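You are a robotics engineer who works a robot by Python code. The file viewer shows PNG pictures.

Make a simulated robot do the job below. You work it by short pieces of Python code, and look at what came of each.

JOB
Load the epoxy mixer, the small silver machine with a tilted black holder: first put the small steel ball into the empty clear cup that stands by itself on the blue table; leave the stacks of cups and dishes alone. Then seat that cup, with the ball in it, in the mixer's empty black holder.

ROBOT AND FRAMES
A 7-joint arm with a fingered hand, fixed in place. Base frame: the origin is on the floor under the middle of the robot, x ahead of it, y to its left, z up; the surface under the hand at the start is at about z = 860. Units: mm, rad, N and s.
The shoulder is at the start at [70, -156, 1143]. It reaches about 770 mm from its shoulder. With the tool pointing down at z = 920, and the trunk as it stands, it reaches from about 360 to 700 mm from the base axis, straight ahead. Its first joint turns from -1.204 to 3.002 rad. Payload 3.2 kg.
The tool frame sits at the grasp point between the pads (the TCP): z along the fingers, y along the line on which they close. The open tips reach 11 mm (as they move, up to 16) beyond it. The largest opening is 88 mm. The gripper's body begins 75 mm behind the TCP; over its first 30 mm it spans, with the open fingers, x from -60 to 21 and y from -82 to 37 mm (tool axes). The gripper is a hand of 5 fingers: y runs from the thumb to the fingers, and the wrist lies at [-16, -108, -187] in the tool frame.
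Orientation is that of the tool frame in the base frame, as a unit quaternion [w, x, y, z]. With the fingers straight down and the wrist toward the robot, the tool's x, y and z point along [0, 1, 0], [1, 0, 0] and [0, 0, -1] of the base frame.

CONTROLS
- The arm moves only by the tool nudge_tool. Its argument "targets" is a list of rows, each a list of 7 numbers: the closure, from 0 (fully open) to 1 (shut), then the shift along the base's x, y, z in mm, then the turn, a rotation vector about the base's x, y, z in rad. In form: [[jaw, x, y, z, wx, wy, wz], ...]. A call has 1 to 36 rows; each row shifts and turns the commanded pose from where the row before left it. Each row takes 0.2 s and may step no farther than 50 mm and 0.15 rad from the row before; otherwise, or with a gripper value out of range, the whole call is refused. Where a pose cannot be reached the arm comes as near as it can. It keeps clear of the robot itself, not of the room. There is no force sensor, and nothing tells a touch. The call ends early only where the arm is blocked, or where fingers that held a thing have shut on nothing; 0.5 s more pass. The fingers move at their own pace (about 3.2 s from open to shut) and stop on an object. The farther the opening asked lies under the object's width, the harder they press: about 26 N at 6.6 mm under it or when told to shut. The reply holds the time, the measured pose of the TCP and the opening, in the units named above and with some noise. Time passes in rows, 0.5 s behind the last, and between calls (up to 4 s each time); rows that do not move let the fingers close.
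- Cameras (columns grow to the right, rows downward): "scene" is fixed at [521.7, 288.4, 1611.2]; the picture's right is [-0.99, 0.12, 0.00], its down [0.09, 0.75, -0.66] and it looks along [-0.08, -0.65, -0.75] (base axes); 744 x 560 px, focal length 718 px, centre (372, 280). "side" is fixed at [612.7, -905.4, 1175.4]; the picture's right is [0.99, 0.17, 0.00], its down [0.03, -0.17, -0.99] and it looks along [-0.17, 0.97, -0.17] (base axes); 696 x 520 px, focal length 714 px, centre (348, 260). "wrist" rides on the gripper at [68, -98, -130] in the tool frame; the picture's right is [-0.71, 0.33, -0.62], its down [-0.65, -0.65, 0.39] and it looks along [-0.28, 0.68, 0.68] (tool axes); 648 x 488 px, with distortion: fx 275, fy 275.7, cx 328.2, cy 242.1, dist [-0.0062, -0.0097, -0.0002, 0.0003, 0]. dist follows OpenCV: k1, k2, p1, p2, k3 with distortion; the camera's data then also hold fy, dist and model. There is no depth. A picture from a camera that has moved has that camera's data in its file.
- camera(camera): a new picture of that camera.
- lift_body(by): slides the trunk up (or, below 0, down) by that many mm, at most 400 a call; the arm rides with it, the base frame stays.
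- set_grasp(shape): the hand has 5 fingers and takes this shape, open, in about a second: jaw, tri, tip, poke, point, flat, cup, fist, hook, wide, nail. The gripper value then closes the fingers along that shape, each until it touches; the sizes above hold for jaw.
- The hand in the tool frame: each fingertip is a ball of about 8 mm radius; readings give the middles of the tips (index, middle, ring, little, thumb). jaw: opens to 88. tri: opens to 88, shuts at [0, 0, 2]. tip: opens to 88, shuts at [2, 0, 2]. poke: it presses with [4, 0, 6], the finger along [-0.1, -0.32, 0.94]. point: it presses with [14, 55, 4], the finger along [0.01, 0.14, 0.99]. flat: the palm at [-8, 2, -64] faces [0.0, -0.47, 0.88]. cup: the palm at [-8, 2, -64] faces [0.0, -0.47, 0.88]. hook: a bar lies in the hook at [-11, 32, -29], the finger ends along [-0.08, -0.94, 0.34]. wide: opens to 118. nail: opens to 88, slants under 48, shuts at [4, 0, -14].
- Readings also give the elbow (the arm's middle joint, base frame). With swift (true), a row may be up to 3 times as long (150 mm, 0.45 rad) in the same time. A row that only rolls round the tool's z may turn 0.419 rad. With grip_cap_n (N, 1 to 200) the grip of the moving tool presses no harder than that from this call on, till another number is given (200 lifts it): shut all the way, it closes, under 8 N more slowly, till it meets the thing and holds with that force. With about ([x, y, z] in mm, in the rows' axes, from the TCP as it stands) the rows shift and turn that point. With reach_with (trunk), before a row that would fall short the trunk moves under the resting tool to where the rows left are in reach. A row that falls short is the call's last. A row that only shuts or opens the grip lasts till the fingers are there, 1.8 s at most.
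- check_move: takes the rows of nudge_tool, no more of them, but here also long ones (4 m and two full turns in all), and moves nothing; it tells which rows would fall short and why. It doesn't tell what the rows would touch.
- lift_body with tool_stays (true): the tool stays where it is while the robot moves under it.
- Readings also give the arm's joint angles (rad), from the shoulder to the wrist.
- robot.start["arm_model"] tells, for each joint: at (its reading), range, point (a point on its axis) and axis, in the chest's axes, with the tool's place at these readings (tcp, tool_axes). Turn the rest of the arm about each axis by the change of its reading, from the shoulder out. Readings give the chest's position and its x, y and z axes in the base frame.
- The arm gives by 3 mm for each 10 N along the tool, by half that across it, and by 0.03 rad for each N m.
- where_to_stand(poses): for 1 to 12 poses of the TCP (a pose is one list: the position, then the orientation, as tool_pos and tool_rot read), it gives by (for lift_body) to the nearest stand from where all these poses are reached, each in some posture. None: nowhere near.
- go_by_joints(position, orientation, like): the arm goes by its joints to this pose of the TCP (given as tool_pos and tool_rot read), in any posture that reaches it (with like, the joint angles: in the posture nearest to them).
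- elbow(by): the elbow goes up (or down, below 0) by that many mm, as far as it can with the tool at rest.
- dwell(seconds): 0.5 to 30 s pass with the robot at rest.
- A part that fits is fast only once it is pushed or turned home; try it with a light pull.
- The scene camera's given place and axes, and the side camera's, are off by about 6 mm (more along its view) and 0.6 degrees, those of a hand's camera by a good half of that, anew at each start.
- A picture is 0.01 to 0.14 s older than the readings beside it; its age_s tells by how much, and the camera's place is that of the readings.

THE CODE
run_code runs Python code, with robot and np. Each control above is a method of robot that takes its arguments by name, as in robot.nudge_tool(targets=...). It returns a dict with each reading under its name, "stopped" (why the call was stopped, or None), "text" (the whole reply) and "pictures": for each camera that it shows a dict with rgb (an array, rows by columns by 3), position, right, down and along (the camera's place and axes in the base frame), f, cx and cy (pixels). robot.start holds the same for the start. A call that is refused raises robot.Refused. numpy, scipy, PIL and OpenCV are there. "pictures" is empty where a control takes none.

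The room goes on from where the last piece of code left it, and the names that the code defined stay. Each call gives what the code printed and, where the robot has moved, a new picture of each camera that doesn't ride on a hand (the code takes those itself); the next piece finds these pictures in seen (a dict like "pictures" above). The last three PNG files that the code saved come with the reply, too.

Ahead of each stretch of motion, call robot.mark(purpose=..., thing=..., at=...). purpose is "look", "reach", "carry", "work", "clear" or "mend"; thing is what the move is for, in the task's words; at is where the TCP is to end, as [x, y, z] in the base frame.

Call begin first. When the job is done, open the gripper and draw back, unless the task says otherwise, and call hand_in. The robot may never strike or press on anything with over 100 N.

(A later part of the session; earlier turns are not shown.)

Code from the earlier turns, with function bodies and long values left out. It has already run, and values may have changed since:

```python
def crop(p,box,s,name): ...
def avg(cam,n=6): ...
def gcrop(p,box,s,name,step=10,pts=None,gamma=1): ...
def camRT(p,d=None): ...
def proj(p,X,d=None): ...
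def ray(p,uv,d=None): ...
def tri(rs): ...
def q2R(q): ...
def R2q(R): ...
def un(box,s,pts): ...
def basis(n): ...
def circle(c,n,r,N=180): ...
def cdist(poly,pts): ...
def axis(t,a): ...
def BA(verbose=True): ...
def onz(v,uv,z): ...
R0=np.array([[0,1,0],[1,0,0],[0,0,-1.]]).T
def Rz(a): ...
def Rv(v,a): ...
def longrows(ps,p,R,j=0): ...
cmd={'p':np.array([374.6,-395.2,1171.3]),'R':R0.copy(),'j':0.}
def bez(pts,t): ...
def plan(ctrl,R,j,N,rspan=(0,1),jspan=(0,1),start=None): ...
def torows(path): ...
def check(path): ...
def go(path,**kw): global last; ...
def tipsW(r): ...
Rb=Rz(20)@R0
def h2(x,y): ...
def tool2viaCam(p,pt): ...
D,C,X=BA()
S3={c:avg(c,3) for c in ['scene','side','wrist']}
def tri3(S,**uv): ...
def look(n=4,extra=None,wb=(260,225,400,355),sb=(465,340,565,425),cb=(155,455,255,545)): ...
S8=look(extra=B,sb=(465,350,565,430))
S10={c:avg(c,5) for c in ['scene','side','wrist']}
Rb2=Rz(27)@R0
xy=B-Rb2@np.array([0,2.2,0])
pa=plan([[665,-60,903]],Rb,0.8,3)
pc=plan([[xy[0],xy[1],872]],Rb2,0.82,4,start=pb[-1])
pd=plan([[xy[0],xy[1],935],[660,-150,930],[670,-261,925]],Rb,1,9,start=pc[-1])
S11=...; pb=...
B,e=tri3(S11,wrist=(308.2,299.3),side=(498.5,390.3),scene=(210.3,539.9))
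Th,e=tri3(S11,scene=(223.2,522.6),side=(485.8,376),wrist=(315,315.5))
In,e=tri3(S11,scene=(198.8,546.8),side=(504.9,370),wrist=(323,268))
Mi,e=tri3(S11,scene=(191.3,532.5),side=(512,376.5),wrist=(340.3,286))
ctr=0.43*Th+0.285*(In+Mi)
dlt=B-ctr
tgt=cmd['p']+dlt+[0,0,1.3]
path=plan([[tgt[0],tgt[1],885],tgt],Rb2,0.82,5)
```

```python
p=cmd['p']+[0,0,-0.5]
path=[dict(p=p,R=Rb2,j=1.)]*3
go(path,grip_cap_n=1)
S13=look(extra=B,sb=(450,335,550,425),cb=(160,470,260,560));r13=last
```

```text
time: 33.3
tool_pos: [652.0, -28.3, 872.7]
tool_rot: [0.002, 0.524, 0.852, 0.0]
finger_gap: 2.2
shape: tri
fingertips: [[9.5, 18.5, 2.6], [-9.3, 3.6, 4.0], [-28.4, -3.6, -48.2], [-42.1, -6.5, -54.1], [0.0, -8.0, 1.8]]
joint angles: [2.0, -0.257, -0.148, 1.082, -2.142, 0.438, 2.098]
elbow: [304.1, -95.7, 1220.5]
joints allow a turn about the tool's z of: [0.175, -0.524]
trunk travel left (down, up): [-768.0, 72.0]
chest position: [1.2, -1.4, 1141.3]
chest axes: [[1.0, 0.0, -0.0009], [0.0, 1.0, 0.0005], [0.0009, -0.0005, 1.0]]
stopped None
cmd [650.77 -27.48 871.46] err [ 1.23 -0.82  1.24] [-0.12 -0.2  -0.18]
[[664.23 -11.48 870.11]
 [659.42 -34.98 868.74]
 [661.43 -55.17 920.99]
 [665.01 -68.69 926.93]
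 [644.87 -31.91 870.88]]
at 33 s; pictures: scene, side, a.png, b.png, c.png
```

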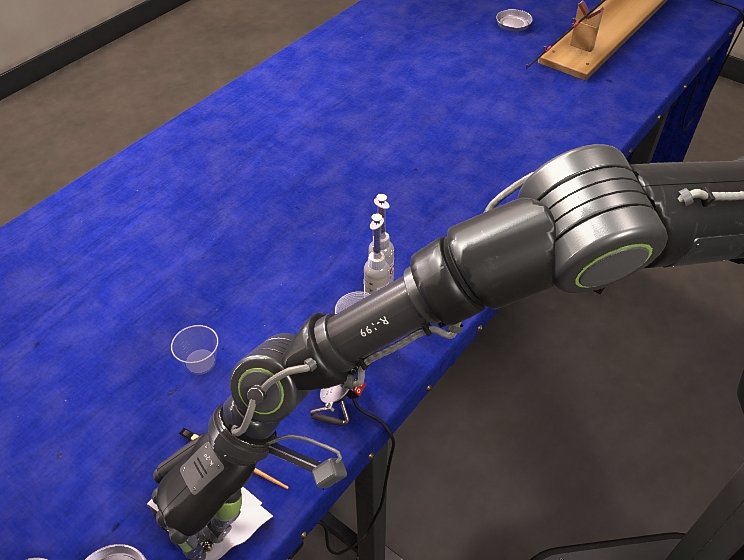

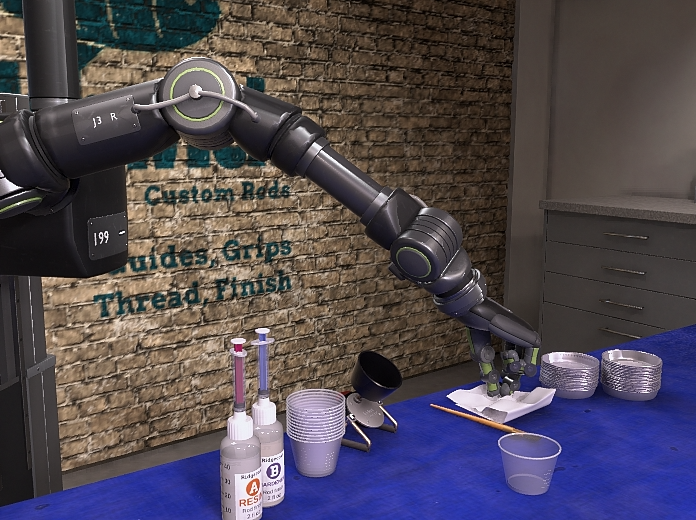

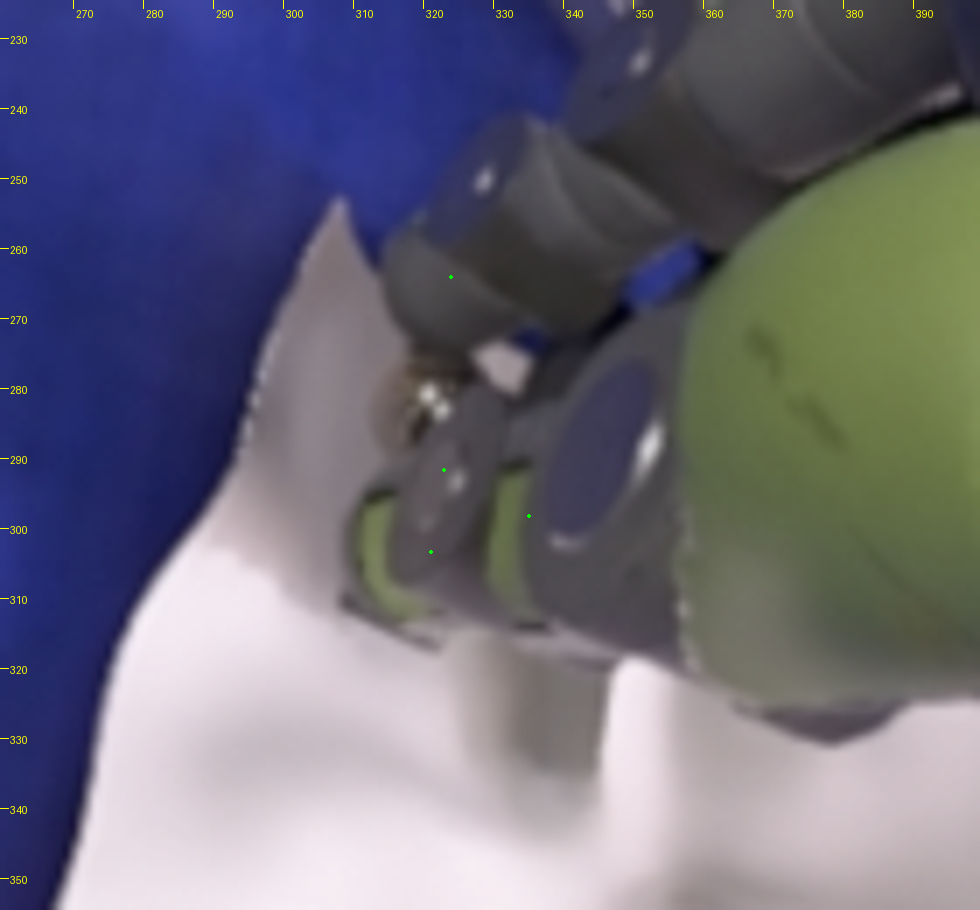

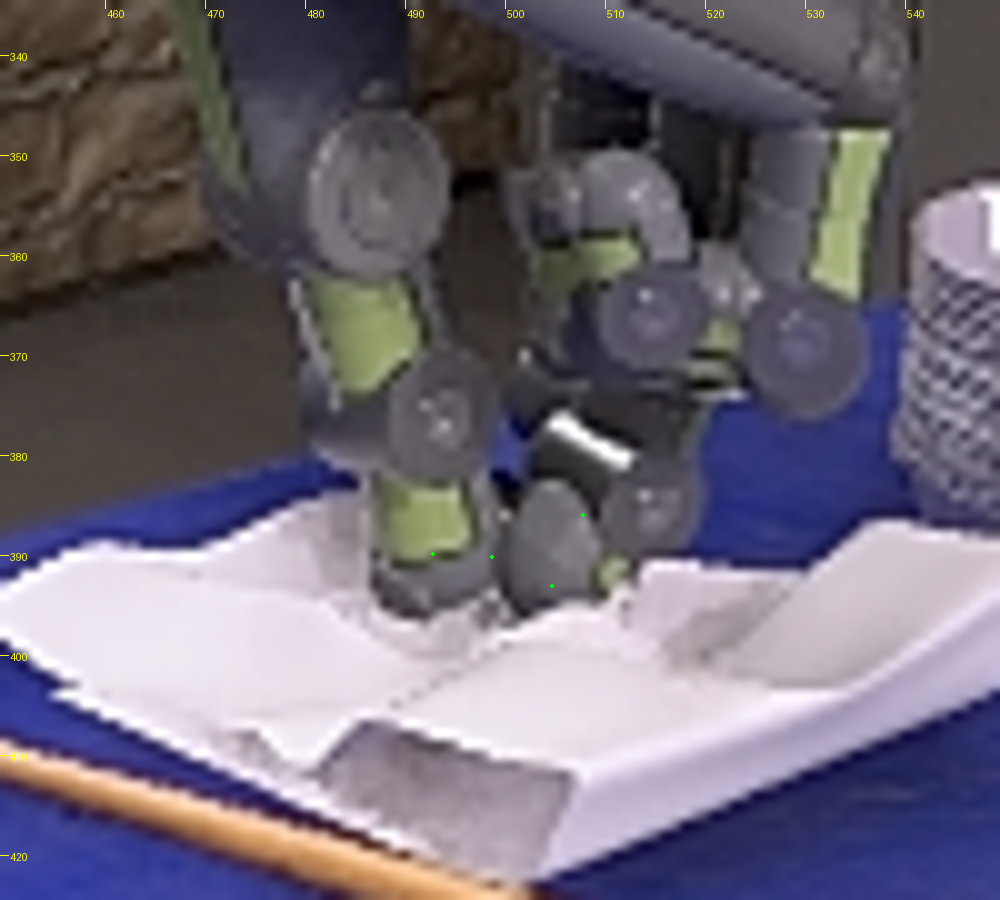

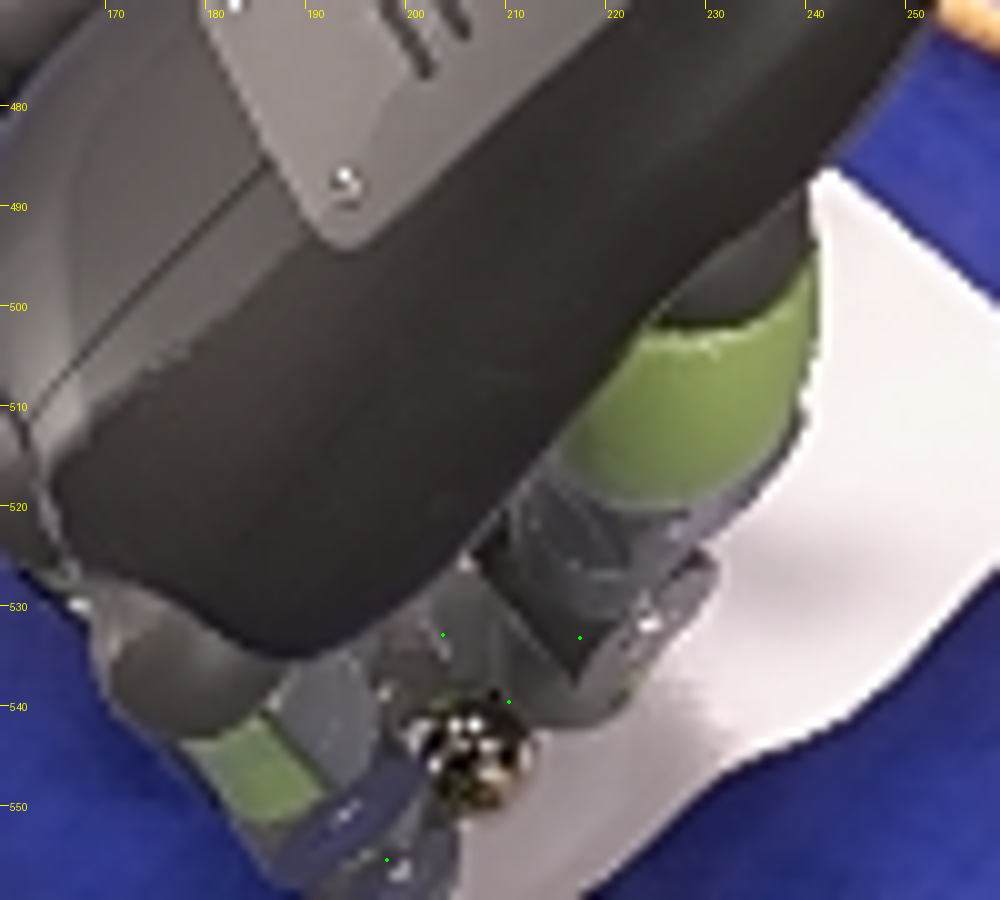

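```python
Bx,e=tri3(S13,wrist=(321.8,282.3),scene=(206.7,544.8));print(Bx,e,Rb2.T@(Bx-r13['tool_pos']))
p=cmd['p']+[0,0,1.0]
sh=Rb2@np.array([2.0,1.5,0])
path=[dict(p=p,R=Rb2,j=0.82),dict(p=p+sh*.5,R=Rb2,j=0.82),dict(p=p+sh,R=Rb2,j=0.82),dict(p=p+sh,R=Rb2,j=0.82)]
go(path)
S14=look(extra=Bx,sb=(450,335,550,425),cb=(160,470,260,560));r14=last
```

```text
[655.94 -21.6  868.9 ] [np.float64(0.376849003237982), np.float64(0.37684900323792586)] [4.18 6.56 3.8 ]
time: 34.6
tool_pos: [650.7, -24.1, 872.6]
tool_rot: [0.001, 0.524, 0.852, 0.0]
finger_gap: 21.6
shape: tri
fingertips: [[9.0, 16.2, 2.1], [-10.3, 16.8, 2.8], [-28.4, -3.6, -48.2], [-42.1, -6.5, -54.1], [0.2, -18.4, 2.8]]
joint angles: [1.995, -0.265, -0.154, 1.073, -2.143, 0.443, 2.112]
elbow: [301.9, -93.2, 1215.8]
joints allow a turn about the tool's z of: [0.175, -0.524]
trunk travel left (down, up): [-768.0, 72.0]
chest position: [1.1, -1.6, 1141.3]
chest axes: [[1.0, 0.0, -0.0008], [0.0, 1.0, 0.0006], [0.0008, -0.0006, 1.0]]
stopped None
cmd [651.2  -25.02 872.46] err [-0.5   0.92  0.14] [-0.06 -0.1  -0.18]
[[661.1   -8.76 870.5 ]
 [670.34 -25.72 869.84]
 [660.22 -51.02 920.84]
 [663.8  -64.55 926.76]
 [634.19 -32.22 869.78]]
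at 35 s; pictures: scene, side, a.png, b.png, c.png
```

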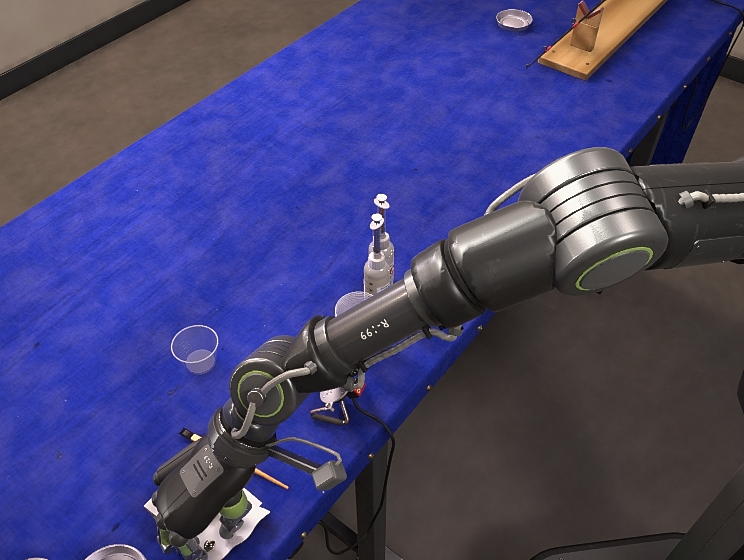

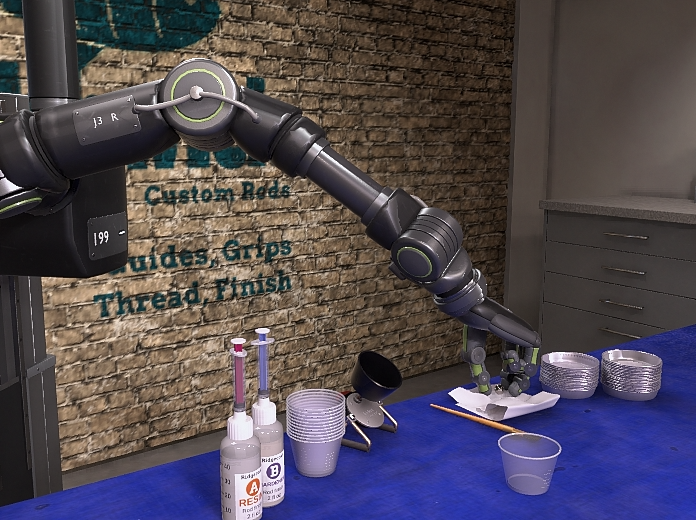

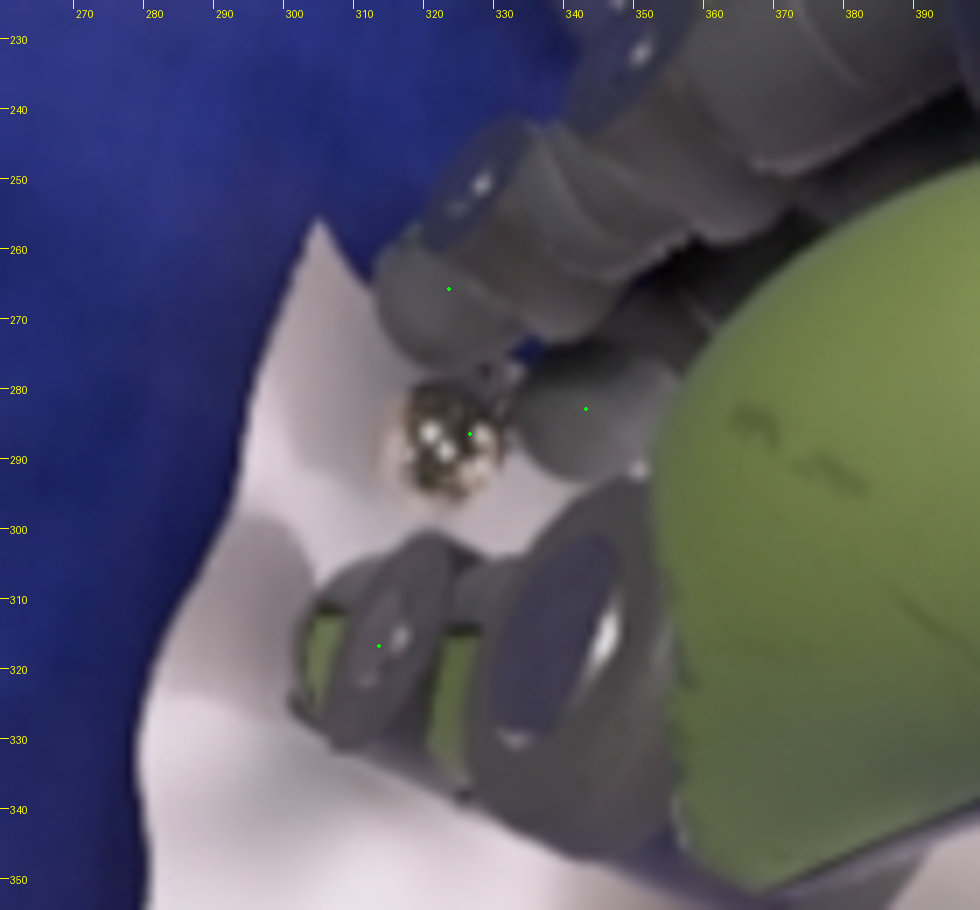

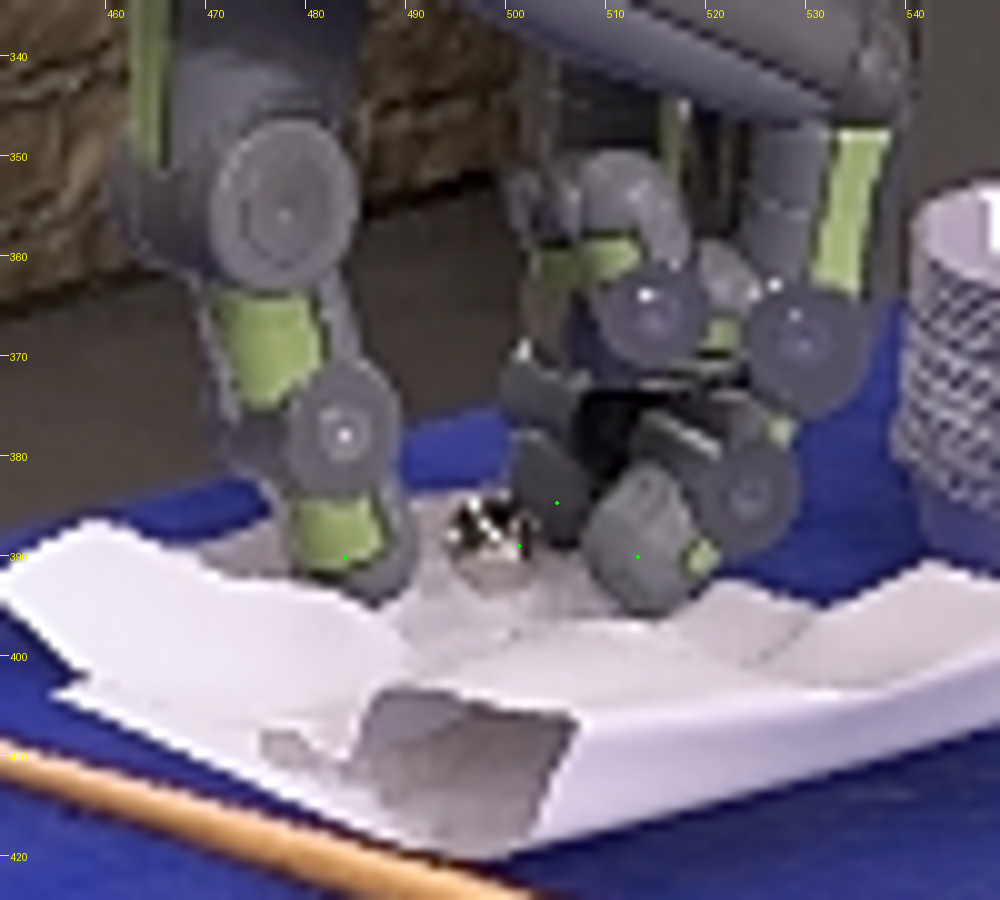

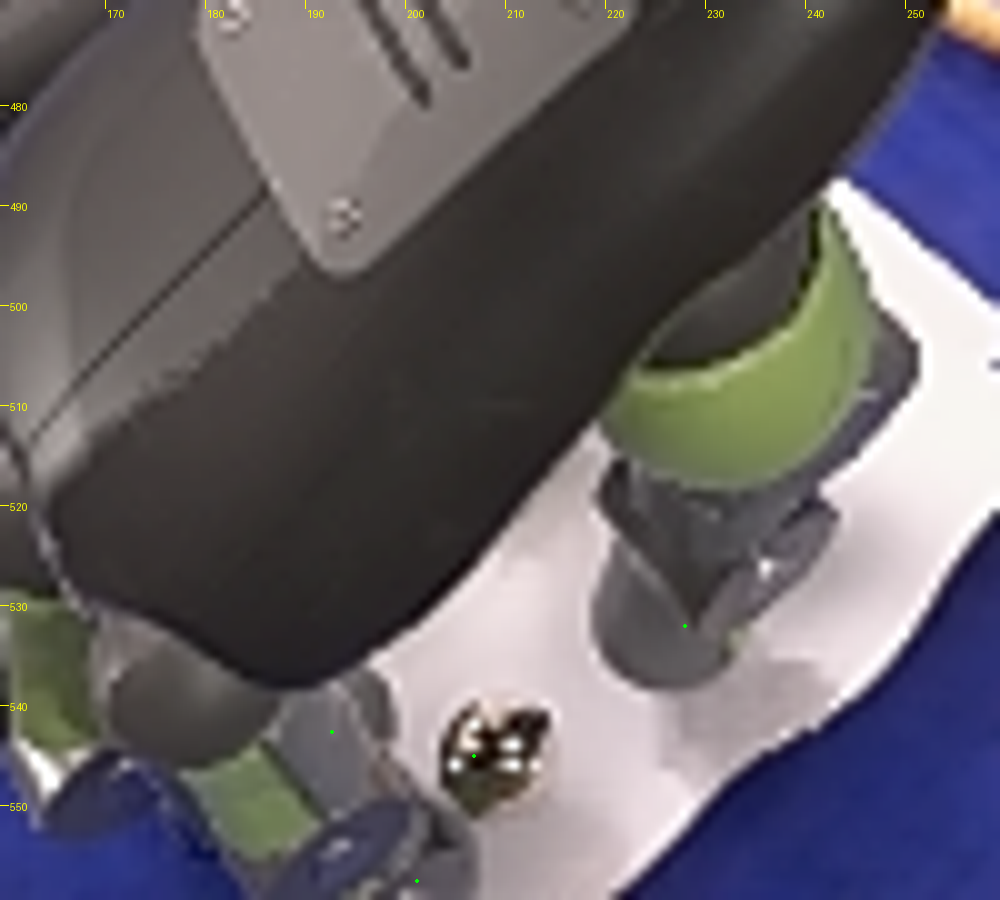

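```python
B,e=tri3(S14,wrist=(322.6,288),scene=(209.3,544.8),side=(499,388.8));print(B,np.array(e))
Th,e=tri3(S14,scene=(226.5,530.8),side=(484.2,389.8),wrist=(314,318.5));print(Th,np.array(e))
In,e=tri3(S14,scene=(200,556),side=(506.3,384.3),wrist=(323.2,267));print(In,np.array(e))
Mi,e=tri3(S14,scene=(192,541.5),side=(514,390),wrist=(342,283));print(Mi,np.array(e))
print([Rb2.T@(q-r14['tool_pos']) for q in (B,Th,In,Mi)])
off=Rb2.T@(B-(Th+In+Mi)/3)+np.array(r14['fingertips'])[[0,1,4]].mean(0);print('ball in tool',off)
sh=Rb2@np.array([off[0]-0.0,off[1]-2.3,0]);print(sh)
assert np.linalg.norm(sh)<4.5
p=cmd['p']+sh
path=[dict(p=p-sh*.4,R=Rb2,j=0.82),dict(p=p,R=Rb2,j=0.82),dict(p=p,R=Rb2,j=0.875),dict(p=p,R=Rb2,j=0.93),dict(p=p,R=Rb2,j=0.93)]
go(path,grip_cap_n=2)
S15=look(extra=B,sb=(450,335,550,425),cb=(160,470,260,560));r15=last
```

```text
[652.98 -21.24 868.85] [0.6  0.58 0.18]
[634.59 -33.25 870.37] [1.05 0.44 0.97]
[661.79  -9.7  870.87] [0.8  0.87 1.44]
[670.74 -26.07 869.9 ] [0.93 0.56 1.24]
[array([1.52, 3.33, 3.75]), array([ -0.84, -18.51,   2.23]), array([ 7.79, 16.41,  1.73]), array([-10.85,  16.96,   2.7 ])]
ball in tool [2.45 3.24 4.09]
[-0.27  2.61  0.  ]
time: 35.8
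tool_pos: [651.0, -22.9, 871.9]
tool_rot: [0.001, 0.524, 0.852, 0.0]
finger_gap: 18.6
shape: tri
fingertips: [[9.0, 16.2, 2.1], [-10.2, 16.4, 2.6], [-27.9, -3.7, -50.4], [-42.0, -5.2, -54.7], [-0.3, -14.3, 1.2]]
joint angles: [1.995, -0.271, -0.155, 1.072, -2.142, 0.442, 2.117]
elbow: [301.9, -92.2, 1216.8]
joints allow a turn about the tool's z of: [0.175, -0.524]
trunk travel left (down, up): [-768.0, 72.0]
chest position: [1.4, -1.8, 1141.3]
chest axes: [[1.0, 0.0, -0.001], [0.0, 1.0, 0.0008], [0.001, -0.0008, 1.0]]
stopped None
cmd [650.93 -22.41 872.46] err [ 0.07 -0.49 -0.56] [-0.06 -0.1  -0.18]
[[661.4   -7.56 869.8 ]
 [670.24 -24.61 869.33]
 [660.2  -49.42 922.34]
 [665.21 -62.67 926.67]
 [638.38 -29.62 870.69]]
at 36 s; pictures: scene, side, a.png, b.png, c.png
```

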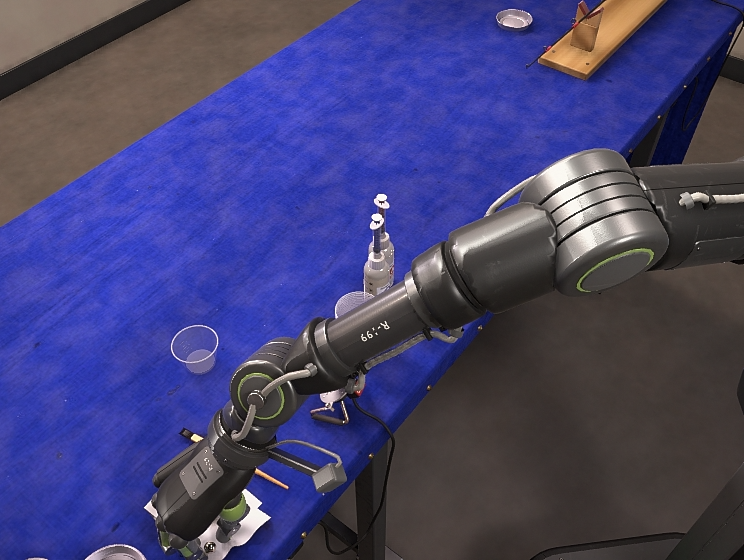

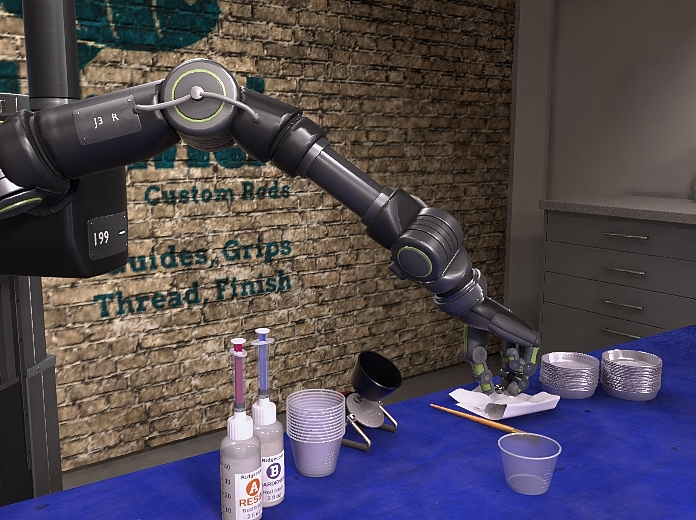

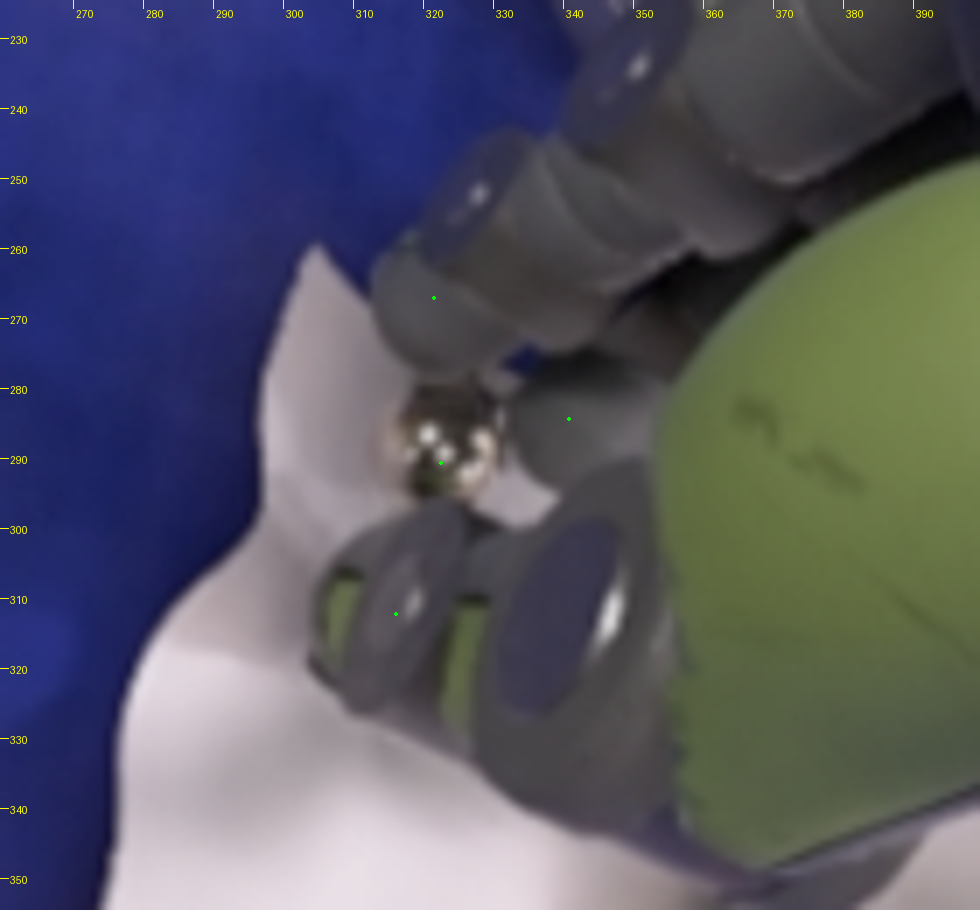

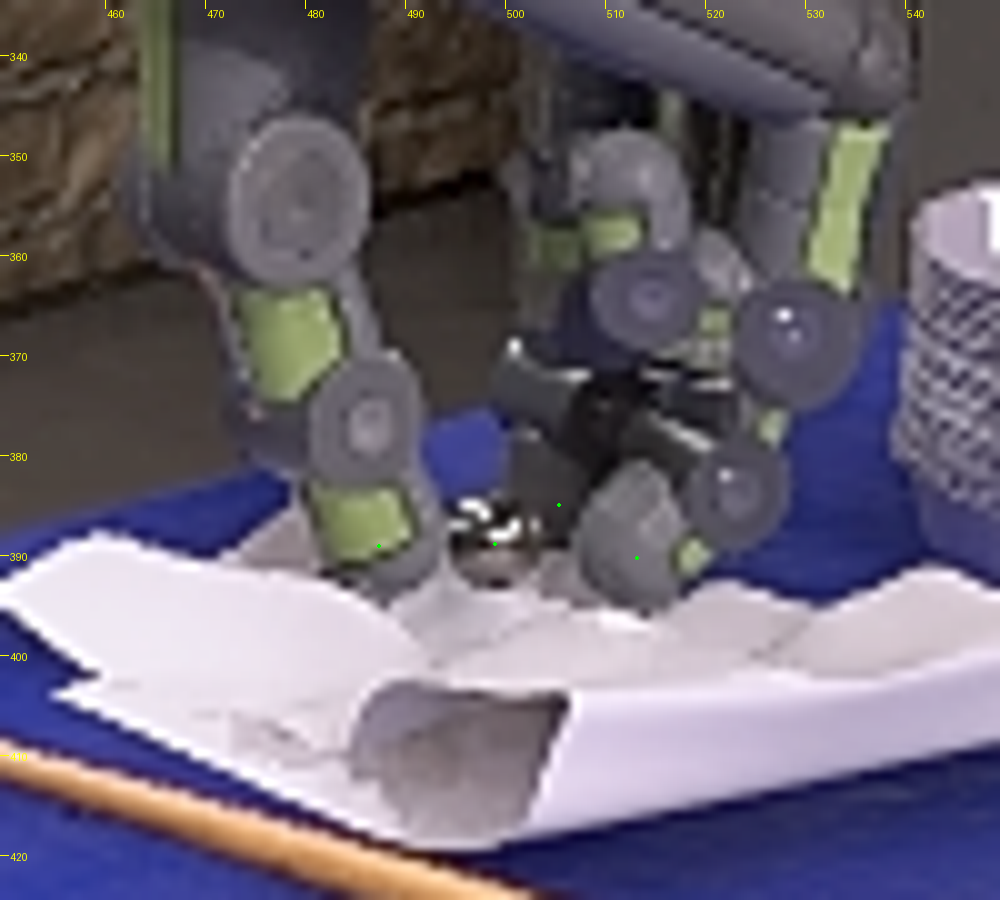

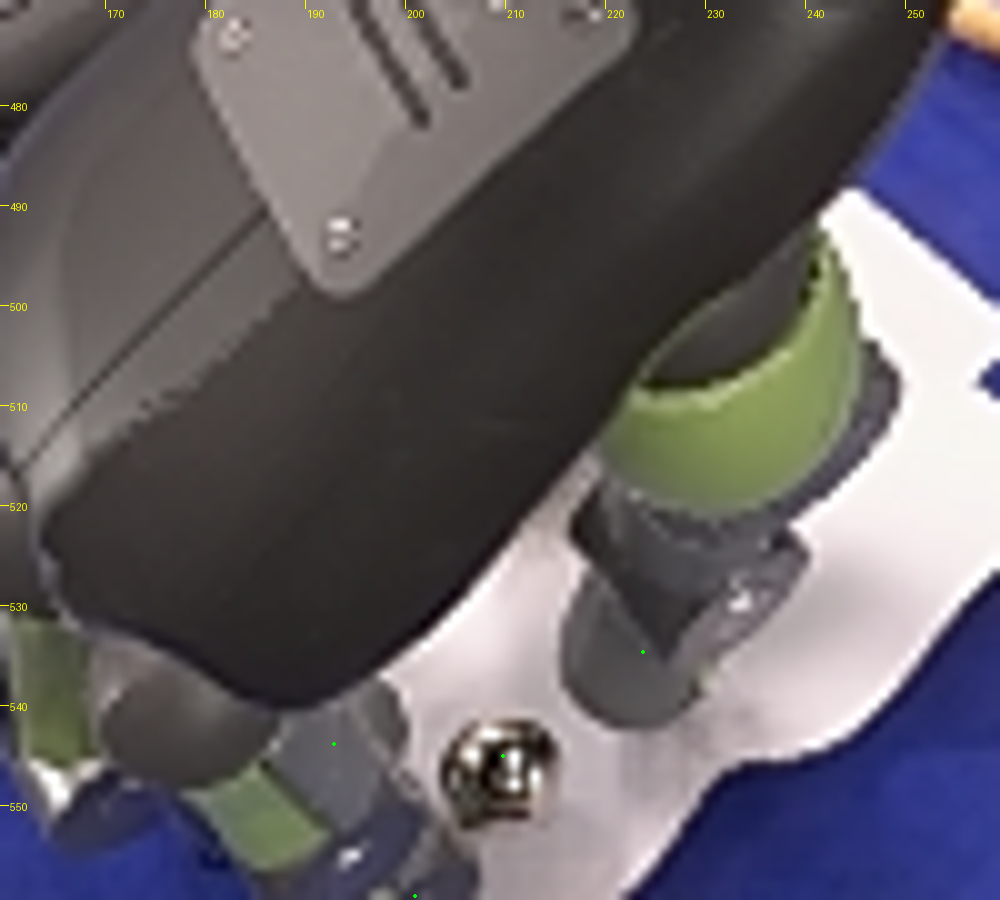

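```python
sh=Rb2@np.array([2.2,0.8,0])
p0_=cmd['p'].copy();p=p0_+sh+[0,0,2.0]
path=[dict(p=p0_+[0,0,3],R=Rb2,j=0.82),dict(p=p+[0,0,1],R=Rb2,j=0.82),dict(p=p,R=Rb2,j=0.875),dict(p=p,R=Rb2,j=0.93),dict(p=p,R=Rb2,j=0.93)]
go(path,grip_cap_n=1)
S16=look(extra=B,sb=(450,335,550,425),cb=(160,470,260,560));r16=last
```

```text
time: 37.8
tool_pos: [650.5, -20.7, 874.7]
tool_rot: [0.001, 0.524, 0.852, 0.0]
finger_gap: 13.5
shape: tri
fingertips: [[8.4, 14.9, 1.7], [-9.8, 14.3, 3.8], [-28.0, -4.0, -48.4], [-42.2, -5.6, -54.0], [0.0, -13.6, 2.3]]
joint angles: [2.002, -0.279, -0.157, 1.077, -2.14, 0.445, 2.124]
elbow: [299.7, -91.5, 1216.7]
joints allow a turn about the tool's z of: [0.175, -0.524]
trunk travel left (down, up): [-768.0, 72.0]
chest position: [1.6, -1.6, 1141.3]
chest axes: [[1.0, 0.0, -0.0012], [0.0, 1.0, 0.0006], [0.0012, -0.0006, 1.0]]
stopped None
cmd [650.64 -20.08 874.46] err [-0.14 -0.62  0.24] [-0.06 -0.1  -0.18]
[[660.01  -6.48 873.  ]
 [667.69 -23.   870.93]
 [659.48 -47.44 923.14]
 [664.45 -60.83 928.77]
 [638.37 -26.84 872.39]]
at 38 s; pictures: scene, side, a.png, b.png, c.png
```

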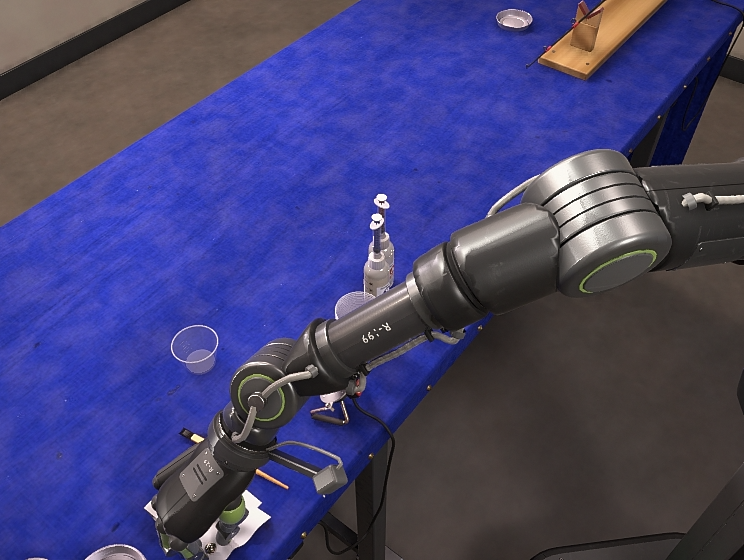

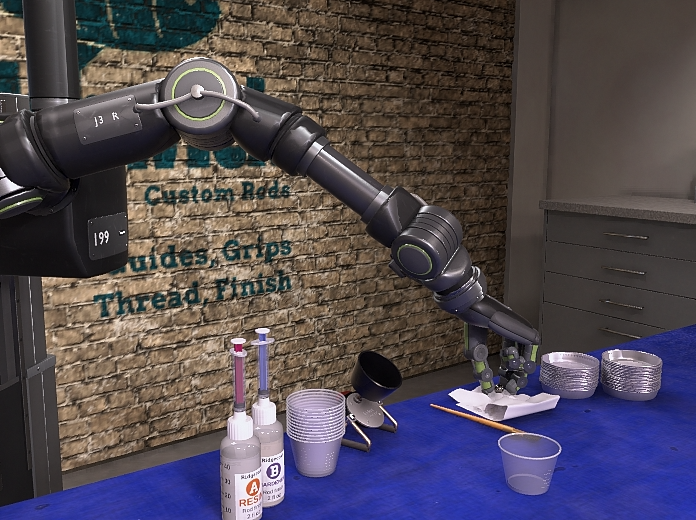

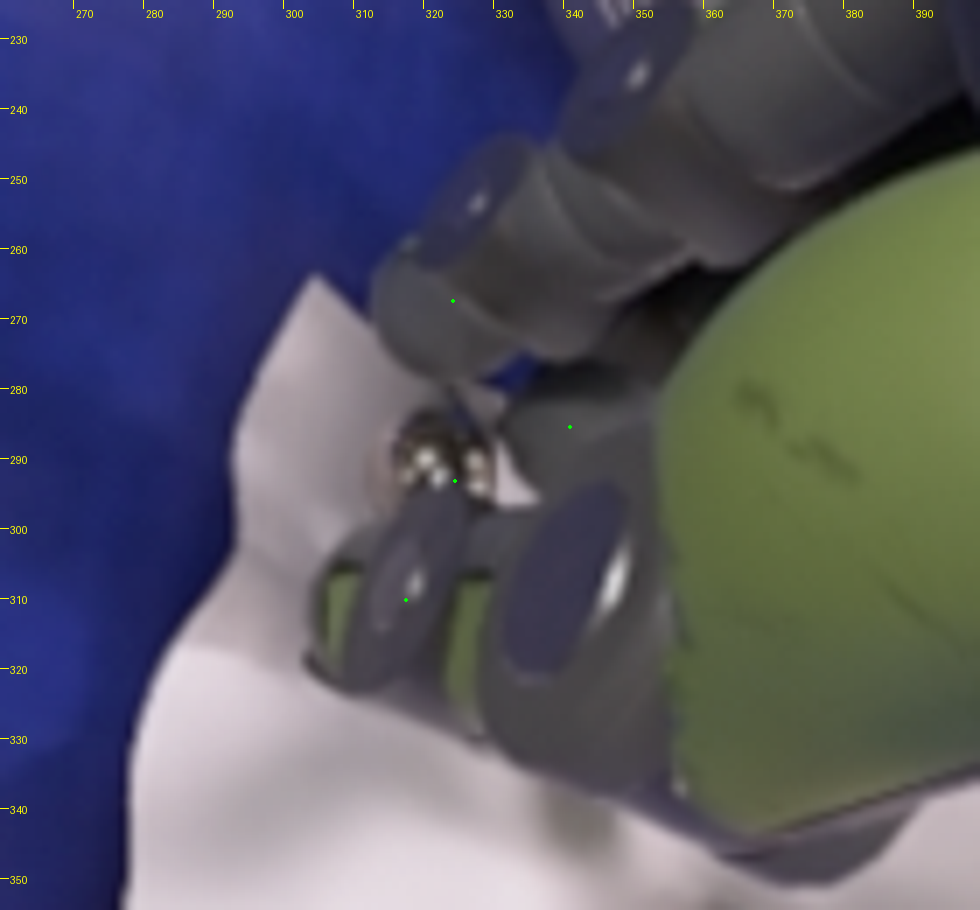

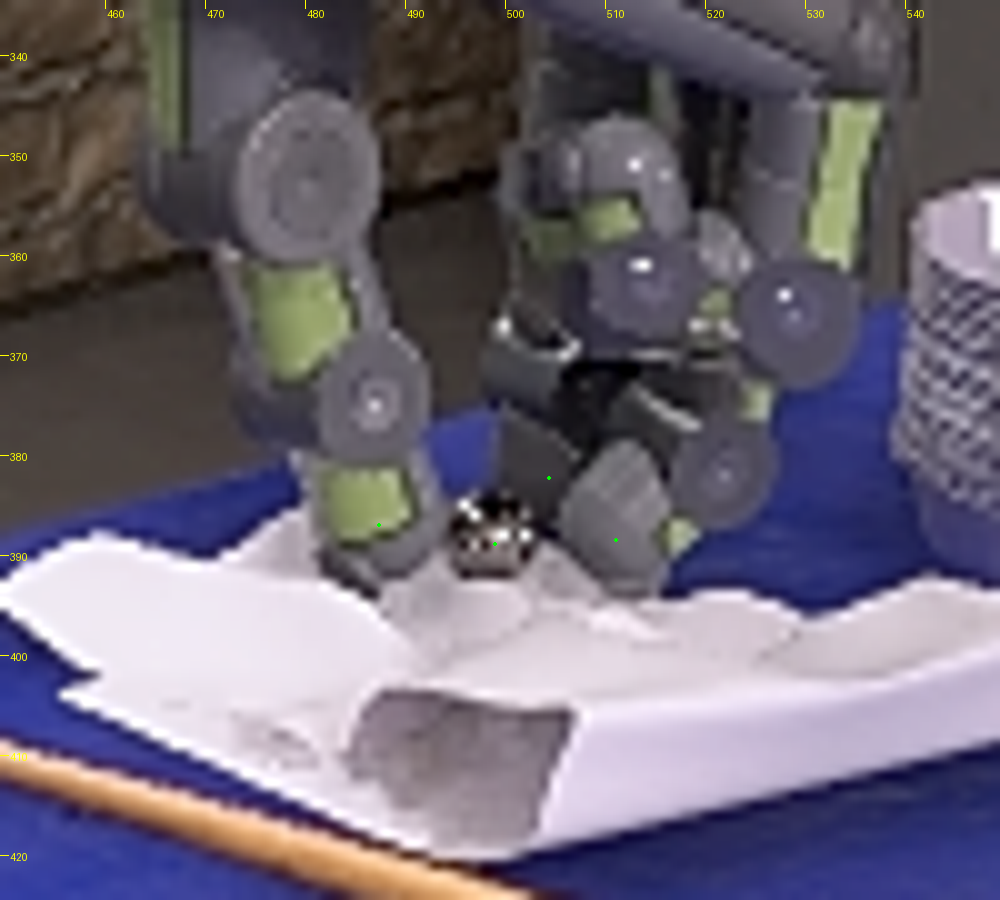

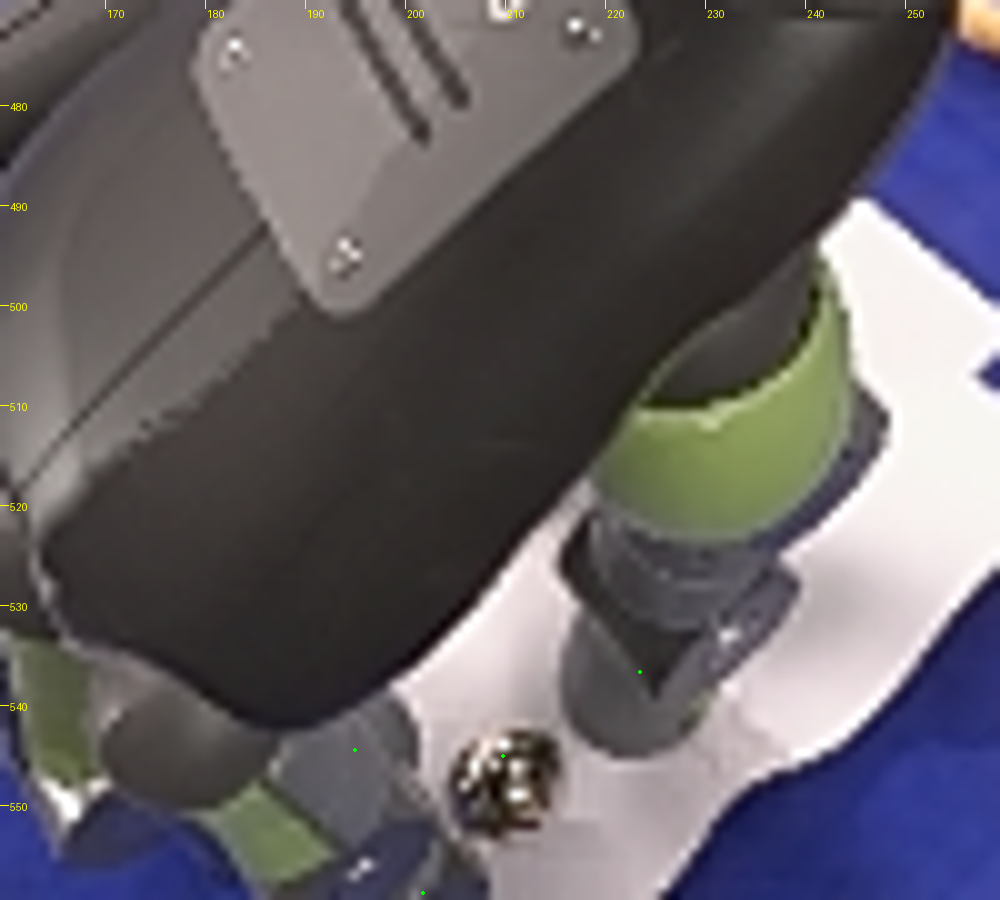

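```python
B,e=tri3(S16,wrist=(321.8,291.8),scene=(210,547.7),side=(498.8,388));print(B,np.array(e),Rb2.T@(B-r16['tool_pos']))
last=robot.dwell(seconds=0.8);print(last['text'])
S17=look(extra=B,sb=(450,335,550,425),cb=(160,470,260,560));r17=last
```

```text
[652.48 -19.   868.73] [0.85 0.48 0.59] [0.62 2.53 5.97]
time: 38.6
tool_pos: [650.5, -20.7, 874.7]
tool_rot: [0.001, 0.524, 0.852, 0.0]
finger_gap: 11.3
shape: tri
fingertips: [[9.7, 13.1, 1.7], [-10.0, 13.5, 2.7], [-28.0, -4.0, -48.4], [-42.2, -5.6, -54.0], [0.3, -13.0, 1.9]]
joint angles: [2.002, -0.279, -0.157, 1.077, -2.14, 0.445, 2.124]
elbow: [299.7, -91.5, 1216.7]
trunk travel left (down, up): [-768.0, 72.0]
chest position: [1.6, -1.6, 1141.3]
chest axes: [[1.0, 0.0, -0.0012], [0.0, 1.0, 0.0006], [0.0012, -0.0006, 1.0]]
[[657.82  -6.14 873.  ]
 [667.06 -23.54 872.03]
 [659.48 -47.44 923.14]
 [664.45 -60.83 928.77]
 [638.77 -26.3  872.79]]
at 39 s; pictures: scene, side, a.png, b.png, c.png
```

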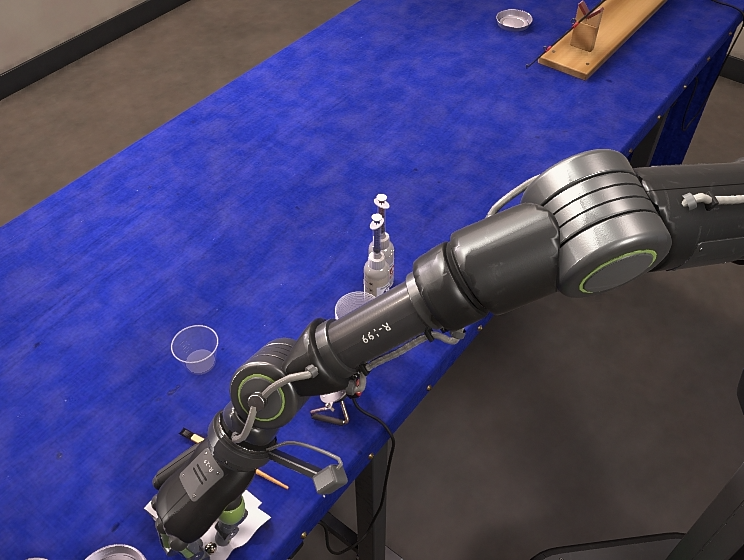

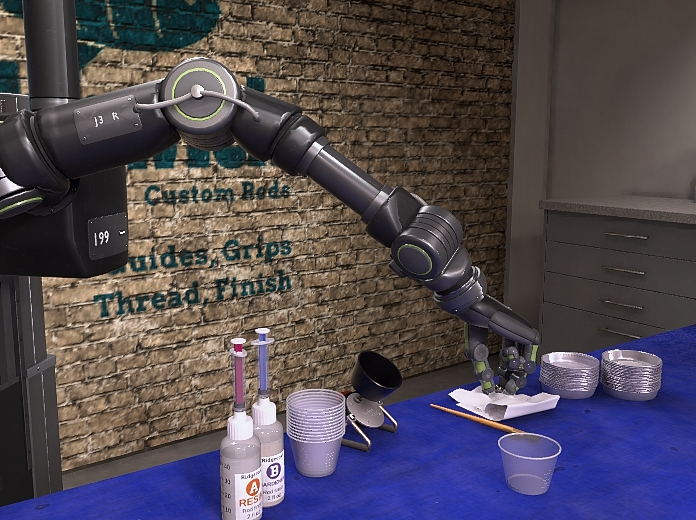

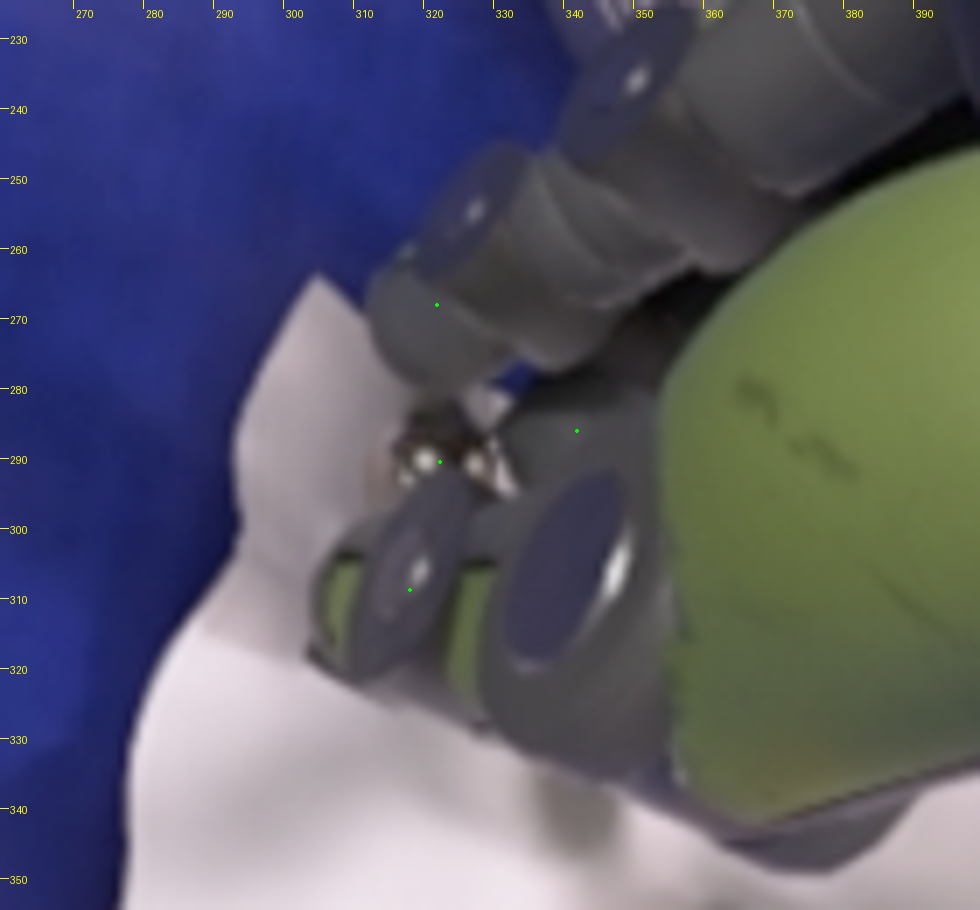

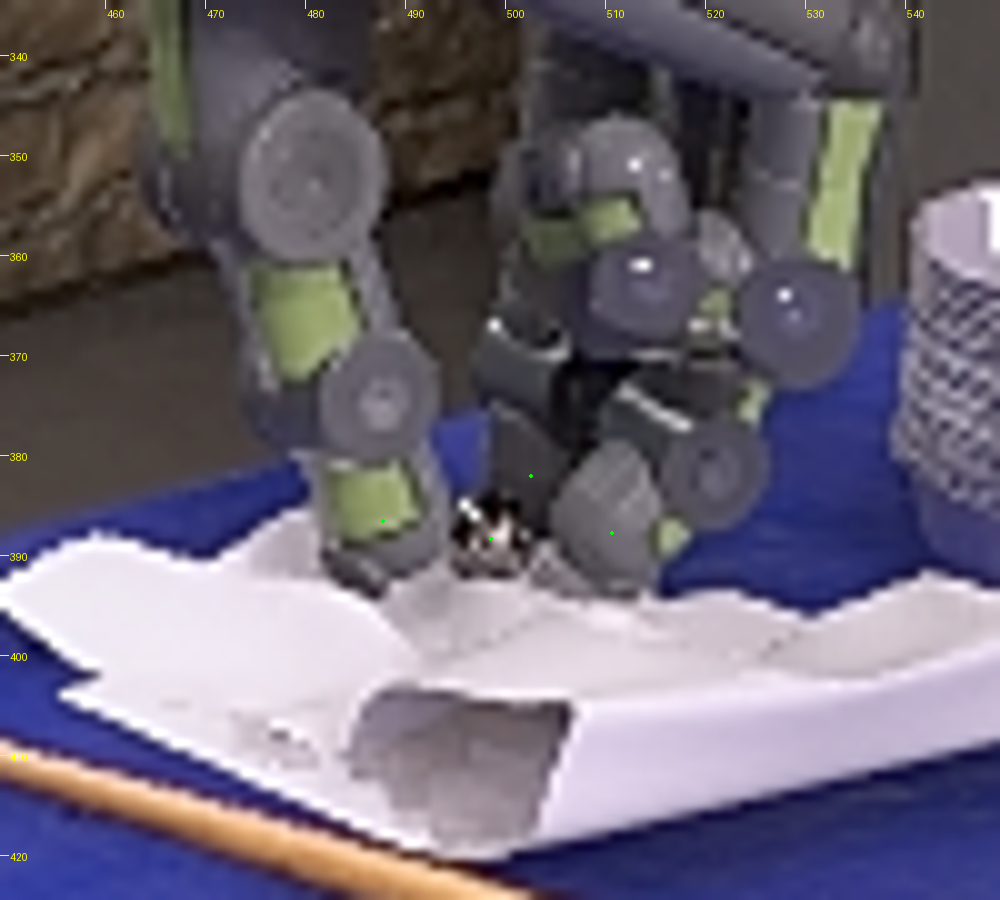

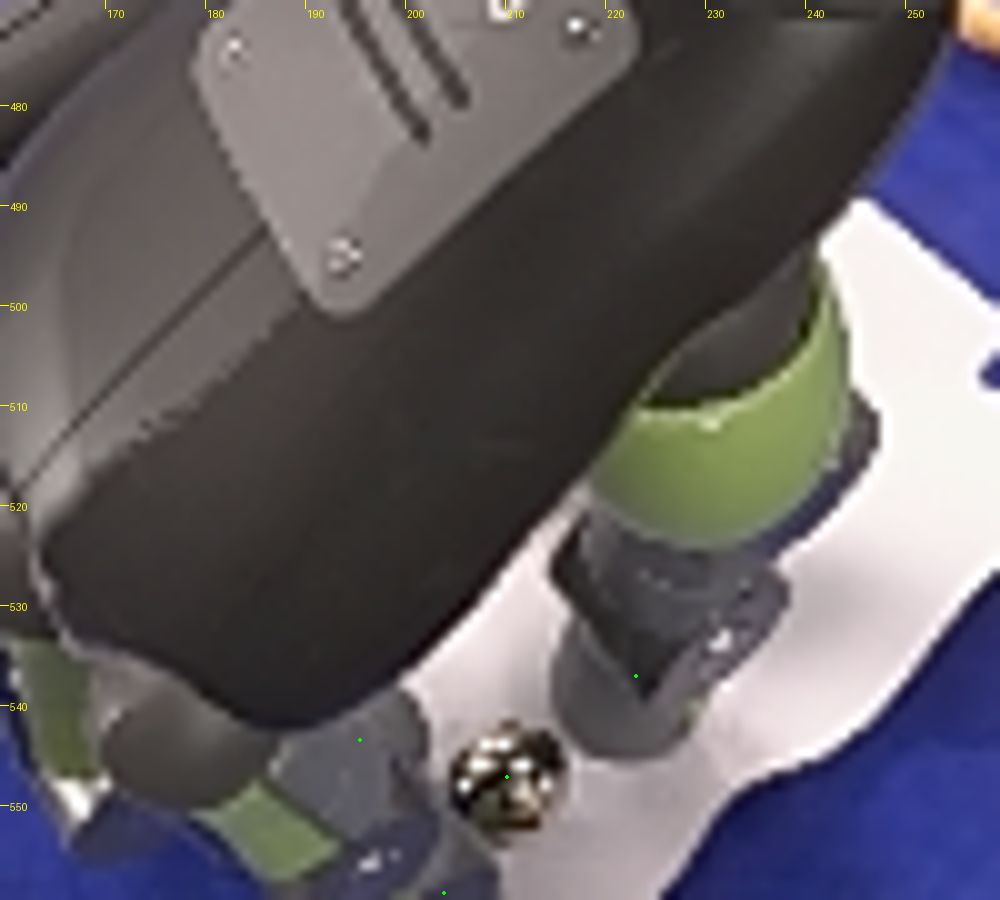

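```python
p0_=cmd['p'].copy();sh=Rb2@np.array([0.5,0,0])
path=[dict(p=p0_+sh+[0,0,-z],R=Rb2,j=0.93) for z in [0.5,0.9,1.1,1.3,1.5,2.0,2.5,2.8]]
go(path)
S18=look(extra=B,sb=(450,335,550,425),cb=(160,470,260,560));r18=last
```

```text
time: 40.5
tool_pos: [652.3, -20.1, 872.4]
tool_rot: [0.001, 0.524, 0.852, 0.0]
finger_gap: 6.2
shape: tri
fingertips: [[8.7, 12.0, 2.6], [-10.1, 11.5, 2.9], [-28.0, -3.7, -49.6], [-42.2, -5.6, -54.0], [-0.4, -10.9, 3.2]]
joint angles: [1.995, -0.279, -0.159, 1.072, -2.138, 0.442, 2.121]
elbow: [299.0, -92.6, 1217.5]
joints allow a turn about the tool's z of: [0.175, -0.524]
trunk travel left (down, up): [-768.0, 72.0]
chest position: [1.1, -1.4, 1141.3]
chest axes: [[1.0, 0.0, -0.0008], [0.0, 1.0, 0.0004], [0.0008, -0.0004, 1.0]]
stopped None
cmd [650.42 -19.64 871.66] err [ 1.88 -0.46  0.74] [-0.06 -0.1  -0.18]
[[659.09  -6.92 869.8 ]
 [667.12 -23.93 869.53]
 [661.54 -46.71 922.04]
 [666.25 -60.23 926.47]
 [642.76 -25.38 869.19]]
at 41 s; pictures: scene, side, a.png, b.png, c.png
```

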